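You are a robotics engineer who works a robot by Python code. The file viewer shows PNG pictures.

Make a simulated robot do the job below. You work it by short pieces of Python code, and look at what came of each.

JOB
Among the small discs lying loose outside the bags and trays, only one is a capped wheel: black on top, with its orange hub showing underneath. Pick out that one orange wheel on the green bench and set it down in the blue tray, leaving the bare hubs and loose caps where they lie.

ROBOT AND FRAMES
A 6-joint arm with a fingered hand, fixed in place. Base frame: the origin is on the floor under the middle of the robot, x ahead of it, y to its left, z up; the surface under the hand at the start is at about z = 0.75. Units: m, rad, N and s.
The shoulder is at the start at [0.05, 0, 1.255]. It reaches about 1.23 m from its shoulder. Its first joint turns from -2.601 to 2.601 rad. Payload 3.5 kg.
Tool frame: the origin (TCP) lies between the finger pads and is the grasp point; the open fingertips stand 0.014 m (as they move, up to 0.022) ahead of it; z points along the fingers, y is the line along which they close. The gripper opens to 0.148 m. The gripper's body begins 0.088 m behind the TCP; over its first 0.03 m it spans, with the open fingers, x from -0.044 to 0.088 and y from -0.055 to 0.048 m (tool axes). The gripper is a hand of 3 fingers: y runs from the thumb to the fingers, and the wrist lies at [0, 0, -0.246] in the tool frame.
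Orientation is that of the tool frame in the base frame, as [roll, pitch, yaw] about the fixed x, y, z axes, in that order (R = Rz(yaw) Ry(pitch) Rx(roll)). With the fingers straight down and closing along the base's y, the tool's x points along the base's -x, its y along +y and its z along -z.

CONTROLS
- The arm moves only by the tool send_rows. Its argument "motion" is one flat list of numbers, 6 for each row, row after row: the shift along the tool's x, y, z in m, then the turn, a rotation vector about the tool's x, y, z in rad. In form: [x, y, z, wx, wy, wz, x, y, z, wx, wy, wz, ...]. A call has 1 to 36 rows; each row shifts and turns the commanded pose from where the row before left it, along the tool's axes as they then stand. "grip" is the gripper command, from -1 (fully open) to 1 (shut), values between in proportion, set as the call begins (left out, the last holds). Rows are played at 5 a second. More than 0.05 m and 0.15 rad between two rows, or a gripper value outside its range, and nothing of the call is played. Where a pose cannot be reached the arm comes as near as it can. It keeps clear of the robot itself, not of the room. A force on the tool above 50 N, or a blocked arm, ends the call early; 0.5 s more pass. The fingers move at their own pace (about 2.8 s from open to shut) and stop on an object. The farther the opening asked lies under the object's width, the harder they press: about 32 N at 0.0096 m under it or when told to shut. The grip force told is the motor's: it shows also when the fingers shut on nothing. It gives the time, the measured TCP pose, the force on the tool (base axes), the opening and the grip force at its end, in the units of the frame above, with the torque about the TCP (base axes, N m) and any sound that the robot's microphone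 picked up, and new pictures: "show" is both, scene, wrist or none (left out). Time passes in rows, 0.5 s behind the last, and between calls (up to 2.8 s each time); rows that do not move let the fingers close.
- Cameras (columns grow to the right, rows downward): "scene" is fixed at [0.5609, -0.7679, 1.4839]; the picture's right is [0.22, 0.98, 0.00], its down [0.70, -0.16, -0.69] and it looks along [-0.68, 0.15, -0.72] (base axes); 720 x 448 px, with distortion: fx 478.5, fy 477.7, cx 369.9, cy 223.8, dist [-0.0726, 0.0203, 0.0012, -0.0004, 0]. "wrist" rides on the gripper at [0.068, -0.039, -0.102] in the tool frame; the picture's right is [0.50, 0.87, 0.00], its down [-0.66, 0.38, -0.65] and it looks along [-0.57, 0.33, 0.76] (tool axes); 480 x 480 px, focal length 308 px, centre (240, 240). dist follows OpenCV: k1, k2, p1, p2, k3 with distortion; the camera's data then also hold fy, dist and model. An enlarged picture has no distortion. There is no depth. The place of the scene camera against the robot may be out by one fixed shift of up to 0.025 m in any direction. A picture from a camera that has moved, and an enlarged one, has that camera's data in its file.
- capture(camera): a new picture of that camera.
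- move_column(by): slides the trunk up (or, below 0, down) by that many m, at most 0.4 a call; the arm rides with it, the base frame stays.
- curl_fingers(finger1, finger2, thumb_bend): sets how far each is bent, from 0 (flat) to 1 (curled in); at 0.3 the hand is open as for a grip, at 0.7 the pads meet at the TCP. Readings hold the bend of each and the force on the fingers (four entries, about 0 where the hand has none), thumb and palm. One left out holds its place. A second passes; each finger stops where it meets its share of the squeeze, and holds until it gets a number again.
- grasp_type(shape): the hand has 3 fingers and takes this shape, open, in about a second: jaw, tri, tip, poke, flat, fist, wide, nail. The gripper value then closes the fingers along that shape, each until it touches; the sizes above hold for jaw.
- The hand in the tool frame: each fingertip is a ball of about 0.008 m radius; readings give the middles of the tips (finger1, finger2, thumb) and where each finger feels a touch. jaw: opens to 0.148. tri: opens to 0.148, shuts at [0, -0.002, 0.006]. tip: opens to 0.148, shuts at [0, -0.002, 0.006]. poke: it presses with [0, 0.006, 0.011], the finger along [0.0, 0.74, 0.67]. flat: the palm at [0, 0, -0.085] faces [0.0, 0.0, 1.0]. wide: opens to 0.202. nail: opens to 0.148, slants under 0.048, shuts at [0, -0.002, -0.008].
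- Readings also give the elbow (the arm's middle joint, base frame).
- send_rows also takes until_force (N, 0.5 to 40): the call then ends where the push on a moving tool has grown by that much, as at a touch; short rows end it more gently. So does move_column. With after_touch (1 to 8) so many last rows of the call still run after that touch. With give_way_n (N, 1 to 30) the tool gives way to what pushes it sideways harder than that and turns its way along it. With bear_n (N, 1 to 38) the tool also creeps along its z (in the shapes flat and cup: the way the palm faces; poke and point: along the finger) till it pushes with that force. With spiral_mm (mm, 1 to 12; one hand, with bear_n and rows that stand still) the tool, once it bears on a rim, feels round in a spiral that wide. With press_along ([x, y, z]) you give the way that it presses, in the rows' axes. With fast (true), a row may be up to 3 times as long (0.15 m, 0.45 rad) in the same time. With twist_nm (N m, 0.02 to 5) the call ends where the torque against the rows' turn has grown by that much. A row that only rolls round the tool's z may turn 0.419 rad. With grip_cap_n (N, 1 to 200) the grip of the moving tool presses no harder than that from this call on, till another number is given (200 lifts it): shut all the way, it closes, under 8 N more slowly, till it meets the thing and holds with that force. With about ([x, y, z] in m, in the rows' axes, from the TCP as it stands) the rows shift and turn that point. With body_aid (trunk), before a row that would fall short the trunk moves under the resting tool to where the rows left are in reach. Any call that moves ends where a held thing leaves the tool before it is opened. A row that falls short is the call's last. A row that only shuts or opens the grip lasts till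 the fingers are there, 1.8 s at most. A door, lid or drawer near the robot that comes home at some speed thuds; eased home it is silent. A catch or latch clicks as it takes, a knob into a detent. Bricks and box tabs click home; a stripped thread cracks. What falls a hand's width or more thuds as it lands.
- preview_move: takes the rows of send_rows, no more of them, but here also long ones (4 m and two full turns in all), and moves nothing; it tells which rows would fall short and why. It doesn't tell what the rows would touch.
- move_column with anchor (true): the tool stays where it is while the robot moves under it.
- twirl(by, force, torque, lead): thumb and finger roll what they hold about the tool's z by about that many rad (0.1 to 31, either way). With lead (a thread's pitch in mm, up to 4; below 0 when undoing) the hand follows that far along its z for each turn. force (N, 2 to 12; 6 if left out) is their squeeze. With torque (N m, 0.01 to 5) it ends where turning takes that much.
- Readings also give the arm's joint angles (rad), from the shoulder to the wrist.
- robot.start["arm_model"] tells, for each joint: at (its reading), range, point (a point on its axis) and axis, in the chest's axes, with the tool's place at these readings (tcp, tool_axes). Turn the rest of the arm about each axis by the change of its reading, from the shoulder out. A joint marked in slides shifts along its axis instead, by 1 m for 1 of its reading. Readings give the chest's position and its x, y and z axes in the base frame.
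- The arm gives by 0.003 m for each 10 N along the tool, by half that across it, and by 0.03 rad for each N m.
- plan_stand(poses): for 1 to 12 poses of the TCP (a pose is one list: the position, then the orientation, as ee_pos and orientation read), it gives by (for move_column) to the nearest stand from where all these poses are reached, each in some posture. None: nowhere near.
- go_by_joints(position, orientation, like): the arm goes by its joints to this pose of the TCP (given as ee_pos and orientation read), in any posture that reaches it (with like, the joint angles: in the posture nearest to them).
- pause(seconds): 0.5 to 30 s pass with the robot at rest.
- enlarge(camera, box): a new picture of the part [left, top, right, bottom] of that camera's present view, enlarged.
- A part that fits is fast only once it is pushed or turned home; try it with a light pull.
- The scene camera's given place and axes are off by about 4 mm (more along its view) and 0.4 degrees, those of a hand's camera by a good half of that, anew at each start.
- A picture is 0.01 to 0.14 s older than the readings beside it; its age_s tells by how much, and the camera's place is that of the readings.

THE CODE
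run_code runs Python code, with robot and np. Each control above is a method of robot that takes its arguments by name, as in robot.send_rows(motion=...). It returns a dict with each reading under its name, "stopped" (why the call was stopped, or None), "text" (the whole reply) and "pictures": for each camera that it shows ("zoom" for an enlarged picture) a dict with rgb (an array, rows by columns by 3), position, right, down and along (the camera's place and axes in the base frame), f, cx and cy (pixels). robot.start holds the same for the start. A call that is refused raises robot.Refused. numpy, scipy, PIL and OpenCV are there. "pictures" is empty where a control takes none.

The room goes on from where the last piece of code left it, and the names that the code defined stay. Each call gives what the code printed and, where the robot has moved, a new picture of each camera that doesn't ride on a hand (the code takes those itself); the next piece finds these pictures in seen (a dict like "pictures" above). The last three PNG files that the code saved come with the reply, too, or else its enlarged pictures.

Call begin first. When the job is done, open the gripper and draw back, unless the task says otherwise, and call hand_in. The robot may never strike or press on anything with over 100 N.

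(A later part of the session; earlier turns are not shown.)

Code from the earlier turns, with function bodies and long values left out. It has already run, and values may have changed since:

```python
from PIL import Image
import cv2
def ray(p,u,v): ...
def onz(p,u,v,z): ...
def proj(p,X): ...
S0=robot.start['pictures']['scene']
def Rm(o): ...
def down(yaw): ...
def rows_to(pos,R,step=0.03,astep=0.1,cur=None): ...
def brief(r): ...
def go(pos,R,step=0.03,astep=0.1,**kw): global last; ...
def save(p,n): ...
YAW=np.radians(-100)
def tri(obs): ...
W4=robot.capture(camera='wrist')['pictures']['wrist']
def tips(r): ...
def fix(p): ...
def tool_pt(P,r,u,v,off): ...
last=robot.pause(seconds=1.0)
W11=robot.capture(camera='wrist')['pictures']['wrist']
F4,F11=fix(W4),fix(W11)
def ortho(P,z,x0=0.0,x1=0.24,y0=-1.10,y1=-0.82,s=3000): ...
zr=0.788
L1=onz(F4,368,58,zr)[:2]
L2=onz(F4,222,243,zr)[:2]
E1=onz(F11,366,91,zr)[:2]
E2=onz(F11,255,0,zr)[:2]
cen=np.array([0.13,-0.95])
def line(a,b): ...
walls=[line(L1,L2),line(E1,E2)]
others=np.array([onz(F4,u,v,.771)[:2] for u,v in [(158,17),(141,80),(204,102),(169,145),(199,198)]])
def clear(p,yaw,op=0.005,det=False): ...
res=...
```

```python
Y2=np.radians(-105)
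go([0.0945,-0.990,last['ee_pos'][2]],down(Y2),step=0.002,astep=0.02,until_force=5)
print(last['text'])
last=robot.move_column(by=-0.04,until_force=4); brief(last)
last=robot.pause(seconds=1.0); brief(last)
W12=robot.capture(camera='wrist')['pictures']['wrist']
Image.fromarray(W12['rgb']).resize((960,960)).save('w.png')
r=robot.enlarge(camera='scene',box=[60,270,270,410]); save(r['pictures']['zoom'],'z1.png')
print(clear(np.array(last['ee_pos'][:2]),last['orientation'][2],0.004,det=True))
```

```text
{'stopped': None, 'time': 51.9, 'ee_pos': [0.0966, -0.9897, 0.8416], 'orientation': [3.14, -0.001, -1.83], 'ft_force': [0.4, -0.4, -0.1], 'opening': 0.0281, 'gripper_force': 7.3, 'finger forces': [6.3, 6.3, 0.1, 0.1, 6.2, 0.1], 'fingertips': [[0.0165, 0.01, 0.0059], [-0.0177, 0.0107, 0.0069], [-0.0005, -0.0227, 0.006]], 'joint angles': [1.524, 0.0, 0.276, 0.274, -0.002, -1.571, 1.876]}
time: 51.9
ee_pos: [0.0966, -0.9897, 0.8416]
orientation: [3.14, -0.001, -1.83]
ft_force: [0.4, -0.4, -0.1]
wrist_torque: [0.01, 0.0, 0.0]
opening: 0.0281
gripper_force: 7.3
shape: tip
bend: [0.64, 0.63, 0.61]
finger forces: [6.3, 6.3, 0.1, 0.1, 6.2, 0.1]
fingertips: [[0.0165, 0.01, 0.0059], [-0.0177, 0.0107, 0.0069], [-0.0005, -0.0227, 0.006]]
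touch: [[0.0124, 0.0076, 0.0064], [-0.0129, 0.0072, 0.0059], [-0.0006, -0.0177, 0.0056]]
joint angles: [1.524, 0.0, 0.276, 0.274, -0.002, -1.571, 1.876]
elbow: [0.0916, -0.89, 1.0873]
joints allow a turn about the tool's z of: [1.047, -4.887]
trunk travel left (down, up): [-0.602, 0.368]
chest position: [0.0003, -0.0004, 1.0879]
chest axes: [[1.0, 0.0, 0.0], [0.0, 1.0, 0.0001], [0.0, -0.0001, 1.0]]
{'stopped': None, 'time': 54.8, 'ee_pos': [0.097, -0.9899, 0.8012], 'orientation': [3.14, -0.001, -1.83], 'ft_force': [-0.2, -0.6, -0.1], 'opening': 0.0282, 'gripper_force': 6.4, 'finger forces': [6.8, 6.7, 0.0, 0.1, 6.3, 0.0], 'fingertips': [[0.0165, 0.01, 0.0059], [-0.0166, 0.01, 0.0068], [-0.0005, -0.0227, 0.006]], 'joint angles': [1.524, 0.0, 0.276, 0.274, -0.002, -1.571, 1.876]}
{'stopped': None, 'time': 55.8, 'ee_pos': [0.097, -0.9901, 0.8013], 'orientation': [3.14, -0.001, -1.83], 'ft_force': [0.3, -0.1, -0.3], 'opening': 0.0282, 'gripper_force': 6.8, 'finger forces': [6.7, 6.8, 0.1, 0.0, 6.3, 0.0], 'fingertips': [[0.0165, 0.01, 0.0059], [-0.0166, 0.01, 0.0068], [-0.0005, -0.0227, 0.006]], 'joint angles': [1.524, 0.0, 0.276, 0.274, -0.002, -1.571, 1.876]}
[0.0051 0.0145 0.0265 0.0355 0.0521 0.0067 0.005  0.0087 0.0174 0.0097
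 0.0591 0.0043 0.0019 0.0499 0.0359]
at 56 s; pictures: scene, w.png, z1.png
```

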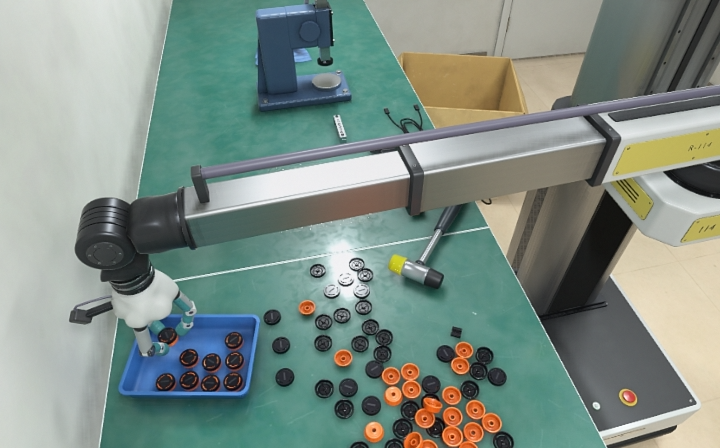

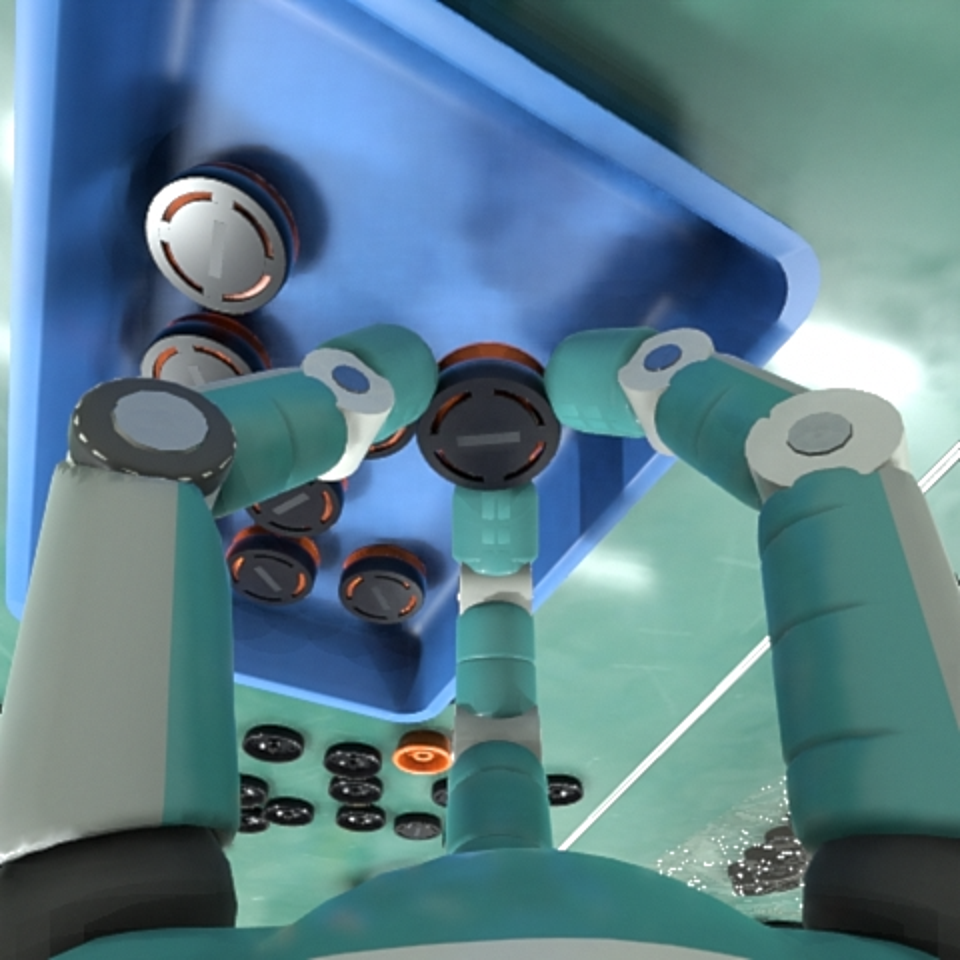

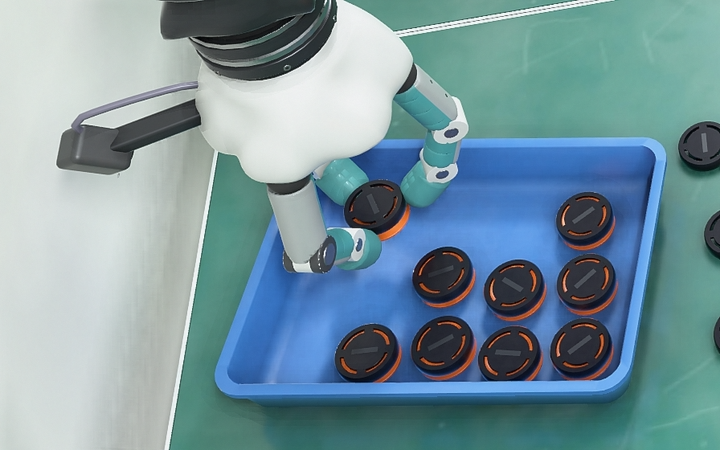

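```python
last=robot.move_column(by=-0.022,until_force=3); brief(last)
if not last['stopped']:
    last=robot.move_column(by=-0.014,until_force=2.5); print(last['text'])
last=robot.pause(seconds=0.6); print(last['text'])
W13=robot.capture(camera='wrist')['pictures']['wrist']
Image.fromarray(W13['rgb']).resize((960,960)).save('w.png')
r=robot.enlarge(camera='scene',box=[100,295,270,405]); save(r['pictures']['zoom'],'z1.png')
```

```text
{'stopped': None, 'time': 57.7, 'ee_pos': [0.0967, -0.9897, 0.7801], 'orientation': [3.14, -0.001, -1.83], 'ft_force': [-0.1, -0.2, 0.1], 'opening': 0.0281, 'gripper_force': 7.4, 'finger forces': [6.3, 6.4, 0.0, 0.1, 6.3, 0.0], 'fingertips': [[0.0165, 0.01, 0.0059], [-0.0176, 0.0101, 0.0058], [-0.0005, -0.0227, 0.006]], 'joint angles': [1.524, 0.0, 0.278, 0.274, -0.002, -1.571, 1.876]}
time: 59.1
ee_pos: [0.0977, -0.9896, 0.7694]
orientation: [3.14, -0.001, -1.83]
ft_force: [0.9, -0.4, 3.5]
wrist_torque: [0.04, 0.0, 0.02]
opening: 0.0273
gripper_force: 7.1
shape: tip
bend: [0.63, 0.64, 0.61]
finger forces: [7.6, 9.0, 0.0, 0.1, 6.9, 0.0]
fingertips: [[0.0178, 0.0086, 0.006], [-0.0154, 0.0096, 0.0064], [-0.0005, -0.0227, 0.006]]
touch: [[0.014, 0.0069, 0.0072], [-0.0128, 0.0075, 0.0075], [-0.0008, -0.0181, 0.0053]]
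joint angles: [1.524, 0.0, 0.276, 0.274, -0.002, -1.571, 1.876]
elbow: [0.0915, -0.8923, 1.0152]
trunk travel left (down, up): [-0.53, 0.44]
chest position: [-0.0005, -0.0001, 1.0152]
chest axes: [[1.0, 0.0, 0.0001], [0.0, 1.0, -0.0002], [-0.0001, 0.0002, 1.0]]
stopped: the force on the tool changed by as much as was asked; the commanded pose is now the measured one
time: 59.8
ee_pos: [0.0977, -0.9898, 0.7694]
orientation: [3.14, -0.001, -1.828]
ft_force: [-0.4, -1.2, 4.0]
mean force: [-0.04, -0.45, 3.61]
wrist_torque: [-0.01, 0.05, 0.02]
opening: 0.0276
gripper_force: 6.7
shape: tip
bend: [0.64, 0.64, 0.61]
finger forces: [7.7, 8.7, 0.0, 0.0, 6.8, 0.0]
fingertips: [[0.018, 0.0099, 0.006], [-0.0172, 0.0091, 0.0064], [-0.0005, -0.0227, 0.006]]
touch: [[0.0146, 0.0069, 0.0073], [-0.0134, 0.007, 0.0081], [-0.0009, -0.0188, 0.0055]]
joint angles: [1.524, 0.0, 0.276, 0.274, -0.002, -1.571, 1.876]
elbow: [0.0915, -0.8923, 1.0152]
trunk travel left (down, up): [-0.53, 0.44]
chest position: [-0.0005, -0.0001, 1.0152]
chest axes: [[1.0, 0.0, 0.0001], [0.0, 1.0, -0.0002], [-0.0001, 0.0002, 1.0]]
at 60 s; pictures: scene, w.png, z1.png
```

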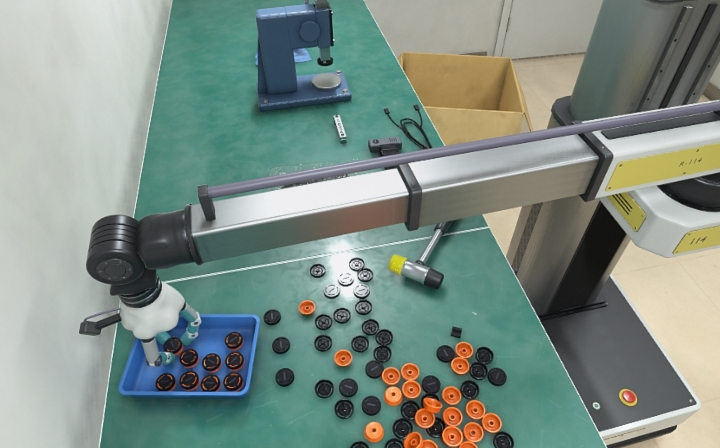

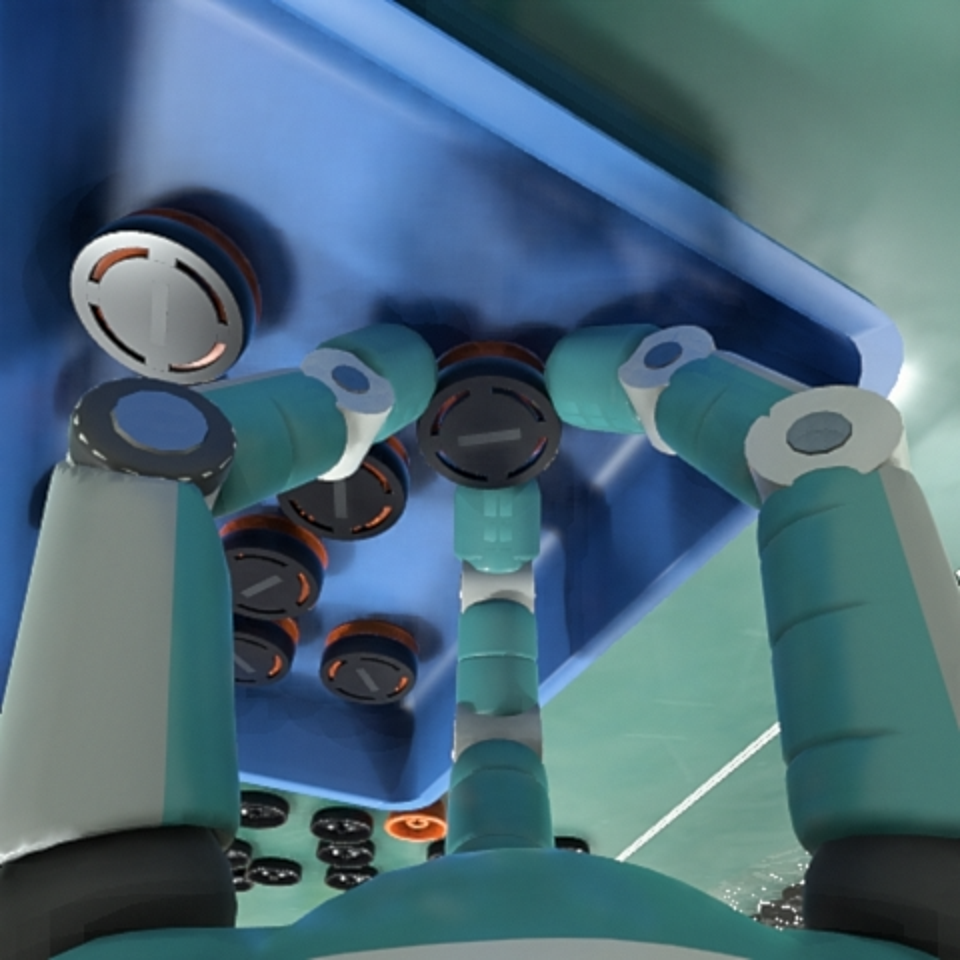

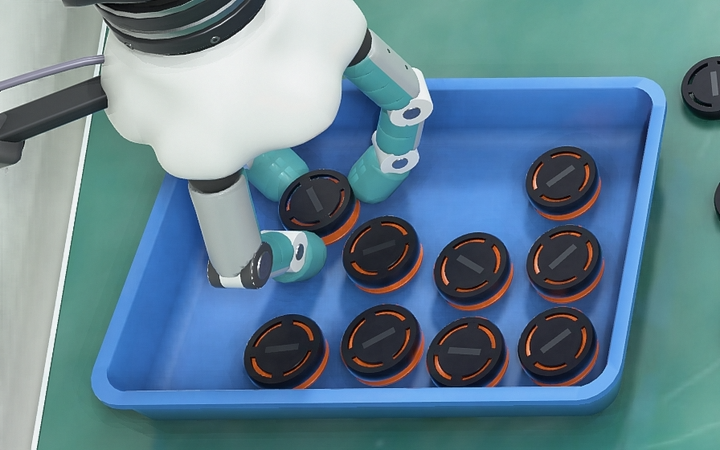

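```python
last=robot.move_column(by=0.0008); brief(last)
last=robot.send_rows(motion=[0]*6*6,grip=0.47); print(last['text'])
W14=robot.capture(camera='wrist')['pictures']['wrist']
Image.fromarray(W14['rgb']).resize((960,960)).save('w.png')
r=robot.enlarge(camera='scene',box=[100,295,270,405]); save(r['pictures']['zoom'],'z1.png')
```

```text
{'stopped': None, 'time': 60.2, 'ee_pos': [0.0972, -0.9896, 0.7695], 'orientation': [3.14, -0.001, -1.83], 'ft_force': [-0.2, -0.6, 0.4], 'opening': 0.0275, 'gripper_force': 6.9, 'finger forces': [6.1, 6.6, 0.0, 0.1, 6.2, 0.0], 'fingertips': [[0.0169, 0.0103, 0.0057], [-0.0172, 0.0091, 0.0064], [-0.0005, -0.0227, 0.006]], 'joint angles': [1.524, 0.0, 0.276, 0.274, -0.002, -1.571, 1.876]}
time: 62.5
ee_pos: [0.0971, -0.9895, 0.7695]
orientation: [3.14, -0.001, -1.83]
ft_force: [-1.1, 0.3, 0.7]
mean force: [0.04, 0.05, 0.02]
wrist_torque: [-0.01, 0.03, 0.02]
opening: 0.0386
gripper_force: 0.1
shape: tip
bend: [0.59, 0.6, 0.59]
finger forces: [0.0, 0.0, 0.0, 0.1, 0.0, 0.0]
fingertips: [[0.0238, 0.0135, 0.0055], [-0.0241, 0.0141, 0.0057], [0.0002, -0.028, 0.0059]]
joint angles: [1.524, 0.0, 0.276, 0.274, -0.002, -1.571, 1.876]
elbow: [0.0925, -0.89, 1.0153]
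joints allow a turn about the tool's z of: [1.047, -4.887]
trunk travel left (down, up): [-0.531, 0.439]
chest position: [-0.0007, -0.0001, 1.015]
chest axes: [[1.0, 0.0, 0.0], [0.0, 1.0, 0.0001], [0.0, -0.0001, 1.0]]
at 63 s; pictures: scene, w.png, z1.png
```

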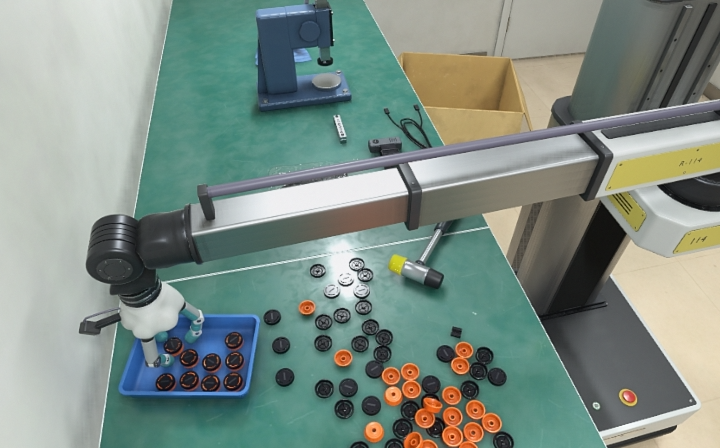

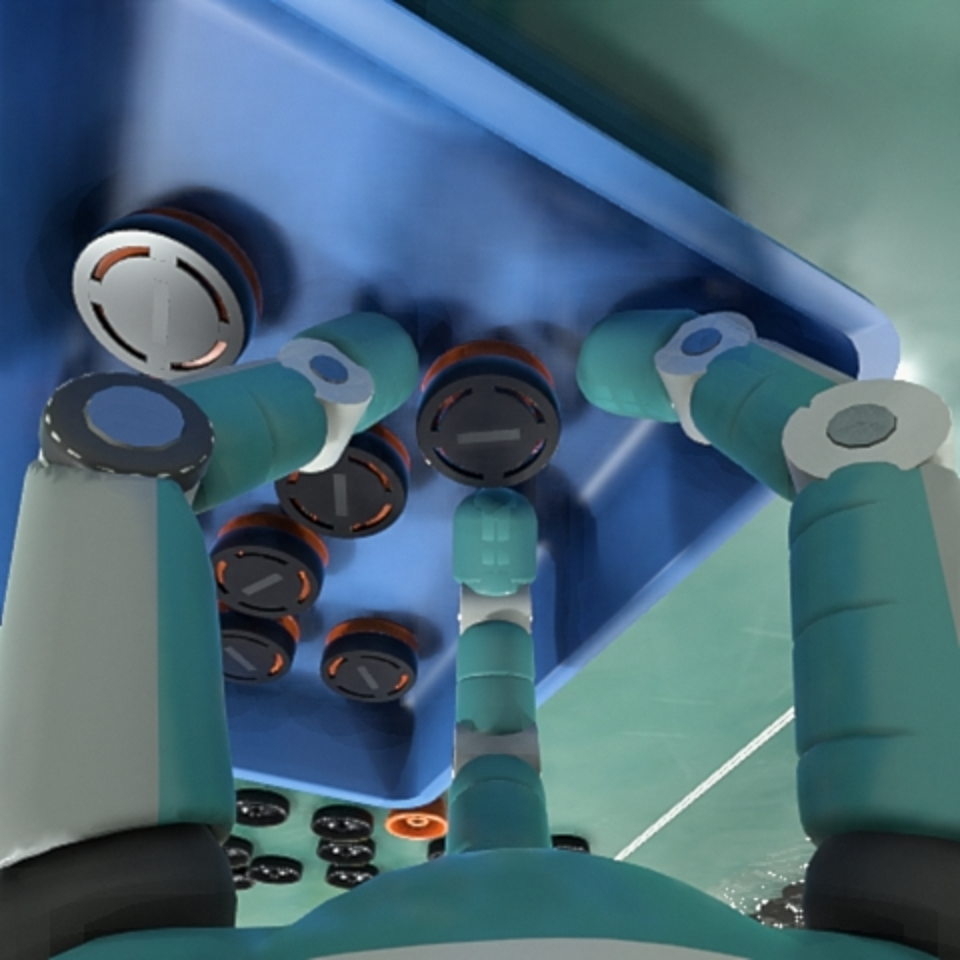

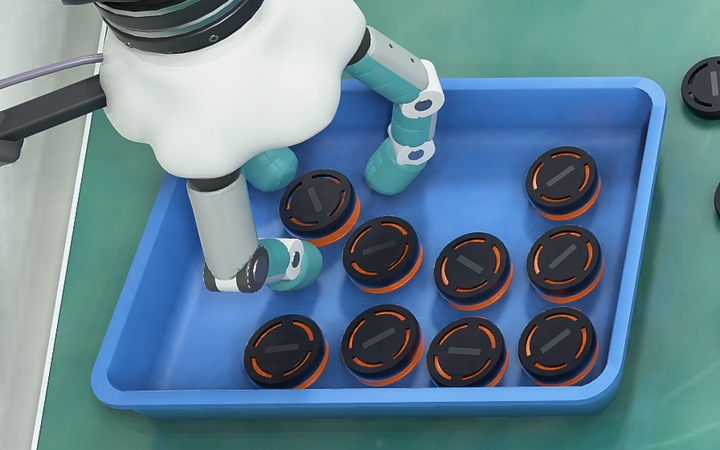

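```python
last=robot.move_column(by=0.04,until_force=4); brief(last)
assert not last['stopped']
last=robot.move_column(by=0.19); brief(last)
go([0.0,-0.70,last['ee_pos'][2]],down(Y2),step=0.012)
go([-0.15,-0.60,last['ee_pos'][2]],down(Y2),step=0.012,grip=-1.0)
last=robot.pause(seconds=1.5); print(last['text'])
S1=robot.capture(camera='scene')['pictures']['scene']
r=robot.enlarge(camera='scene',box=[240,240,540,448]); save(r['pictures']['zoom'],'z2.png')
r=robot.enlarge(camera='scene',box=[110,290,290,420]); save(r['pictures']['zoom'],'z3.png')
d=np.abs(cv2.GaussianBlur(S1['rgb'],(3,3),0).astype(int)-cv2.GaussianBlur(S0['rgb'],(3,3),0).astype(int)).max(2)
Image.fromarray(np.clip(d*3,0,255).astype('uint8')).save('d.png')
```

```text
{'stopped': None, 'time': 65.5, 'ee_pos': [0.0964, -0.9901, 0.8089], 'orientation': [3.14, -0.001, -1.83], 'ft_force': [-0.4, 0.3, 0.0], 'opening': 0.0386, 'gripper_force': 0.2, 'finger forces': [0.0, 0.1, 0.0, 0.1, 0.1, 0.0], 'fingertips': [[0.0238, 0.0135, 0.0055], [-0.0241, 0.0141, 0.0057], [0.0002, -0.028, 0.0059]], 'joint angles': [1.524, 0.0, 0.278, 0.274, -0.002, -1.571, 1.876]}
{'stopped': None, 'time': 68.1, 'ee_pos': [0.0973, -0.9907, 0.9997], 'orientation': [3.14, -0.001, -1.83], 'ft_force': [0.7, -0.2, -0.8], 'opening': 0.0386, 'gripper_force': 0.1, 'finger forces': [0.0, 0.1, 0.0, 0.1, 0.0, 0.1], 'fingertips': [[0.0238, 0.0135, 0.0055], [-0.0241, 0.0141, 0.0057], [0.0002, -0.028, 0.0059]], 'joint angles': [1.524, 0.0, 0.278, 0.274, -0.002, -1.571, 1.876]}
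{'stopped': None, 'time': 73.8, 'ee_pos': [-0.0007, -0.7, 0.9992], 'orientation': [3.14, -0.001, -1.83], 'ft_force': [-0.4, -0.2, 0.5], 'opening': 0.0386, 'gripper_force': 0.1, 'finger forces': [0.0, 0.0, 0.0, 0.1, 0.0, 0.0], 'fingertips': [[0.0238, 0.0135, 0.0055], [-0.0241, 0.0141, 0.0057], [0.0002, -0.028, 0.0059]], 'joint angles': [1.644, 0.0, 0.133, 0.129, -0.002, -1.571, 1.756]}
{'stopped': None, 'time': 77.2, 'ee_pos': [-0.1491, -0.6003, 1.0001], 'orientation': [-3.14, 0.0, -1.839], 'ft_force': [-0.1, 1.3, 0.3], 'opening': 0.1478, 'gripper_force': 0.0, 'finger forces': [0.2, 0.0, 0.0, 0.1, 0.0, 0.0], 'fingertips': [[0.0715, 0.0409, 0.0061], [-0.071, 0.0402, 0.0058], [-0.0001, -0.082, 0.0053]], 'joint angles': [1.892, 0.0, 0.096, 0.094, 0.002, -1.571, 1.517]}
time: 78.7
ee_pos: [-0.1489, -0.6005, 1.0]
orientation: [3.141, 0.0, -1.837]
ft_force: [0.0, 0.2, -0.7]
mean force: [0.0, -0.13, -0.06]
wrist_torque: [0.07, 0.05, 0.01]
opening: 0.1478
gripper_force: 0.0
shape: tip
bend: [0.3, 0.3, 0.3]
finger forces: [0.1, 0.0, 0.0, 0.0, 0.1, 0.0]
fingertips: [[0.0715, 0.0409, 0.0061], [-0.071, 0.0402, 0.0058], [-0.0001, -0.082, 0.0053]]
joint angles: [1.89, 0.0, 0.096, 0.094, 0.0, -1.571, 1.517]
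elbow: [-0.1145, -0.5075, 1.2435]
trunk travel left (down, up): [-0.761, 0.209]
chest position: [0.0, -0.0003, 1.2447]
chest axes: [[1.0, 0.0, 0.0], [0.0, 1.0, 0.0001], [0.0, -0.0001, 1.0]]
at 79 s; pictures: scene, z2.png, z3.png, d.png
```

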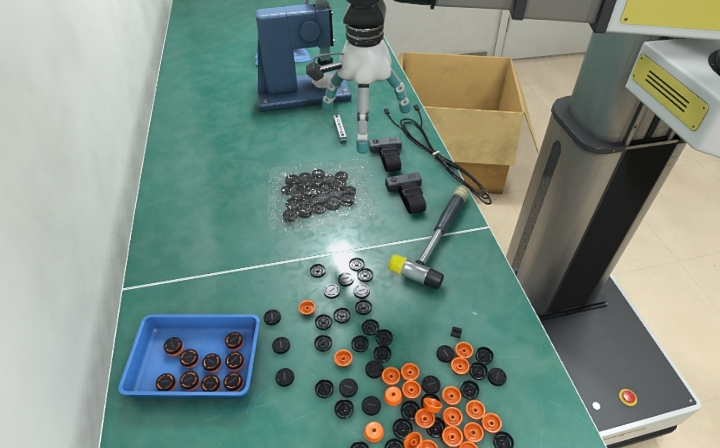

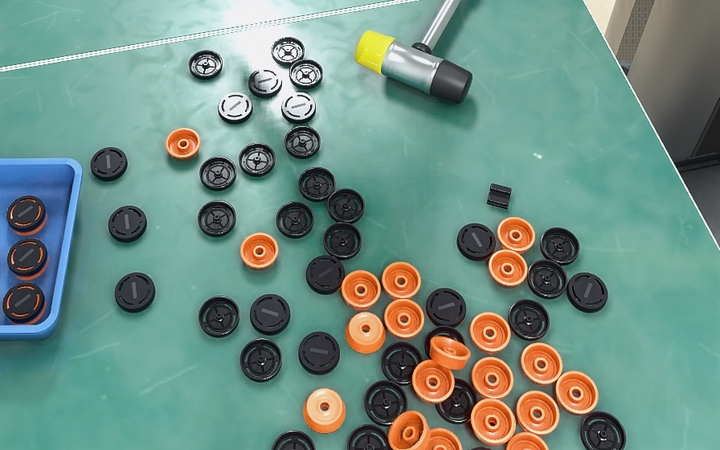

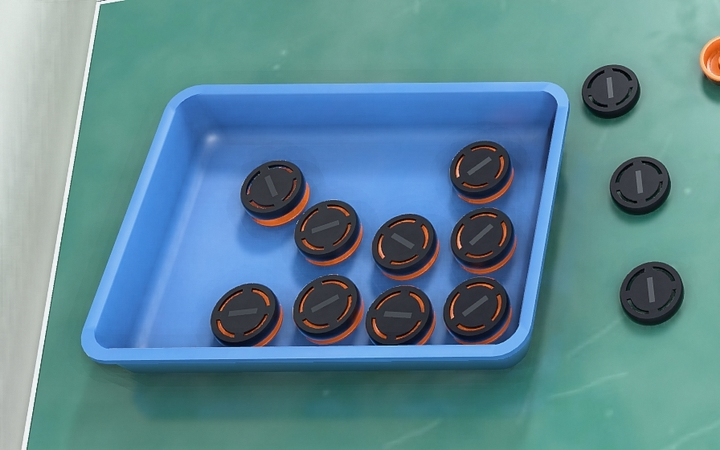

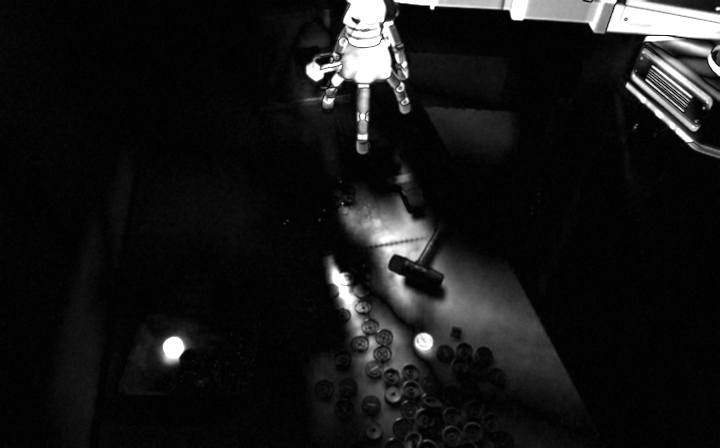

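Request:
hand_in()

```text
Handed in.
```

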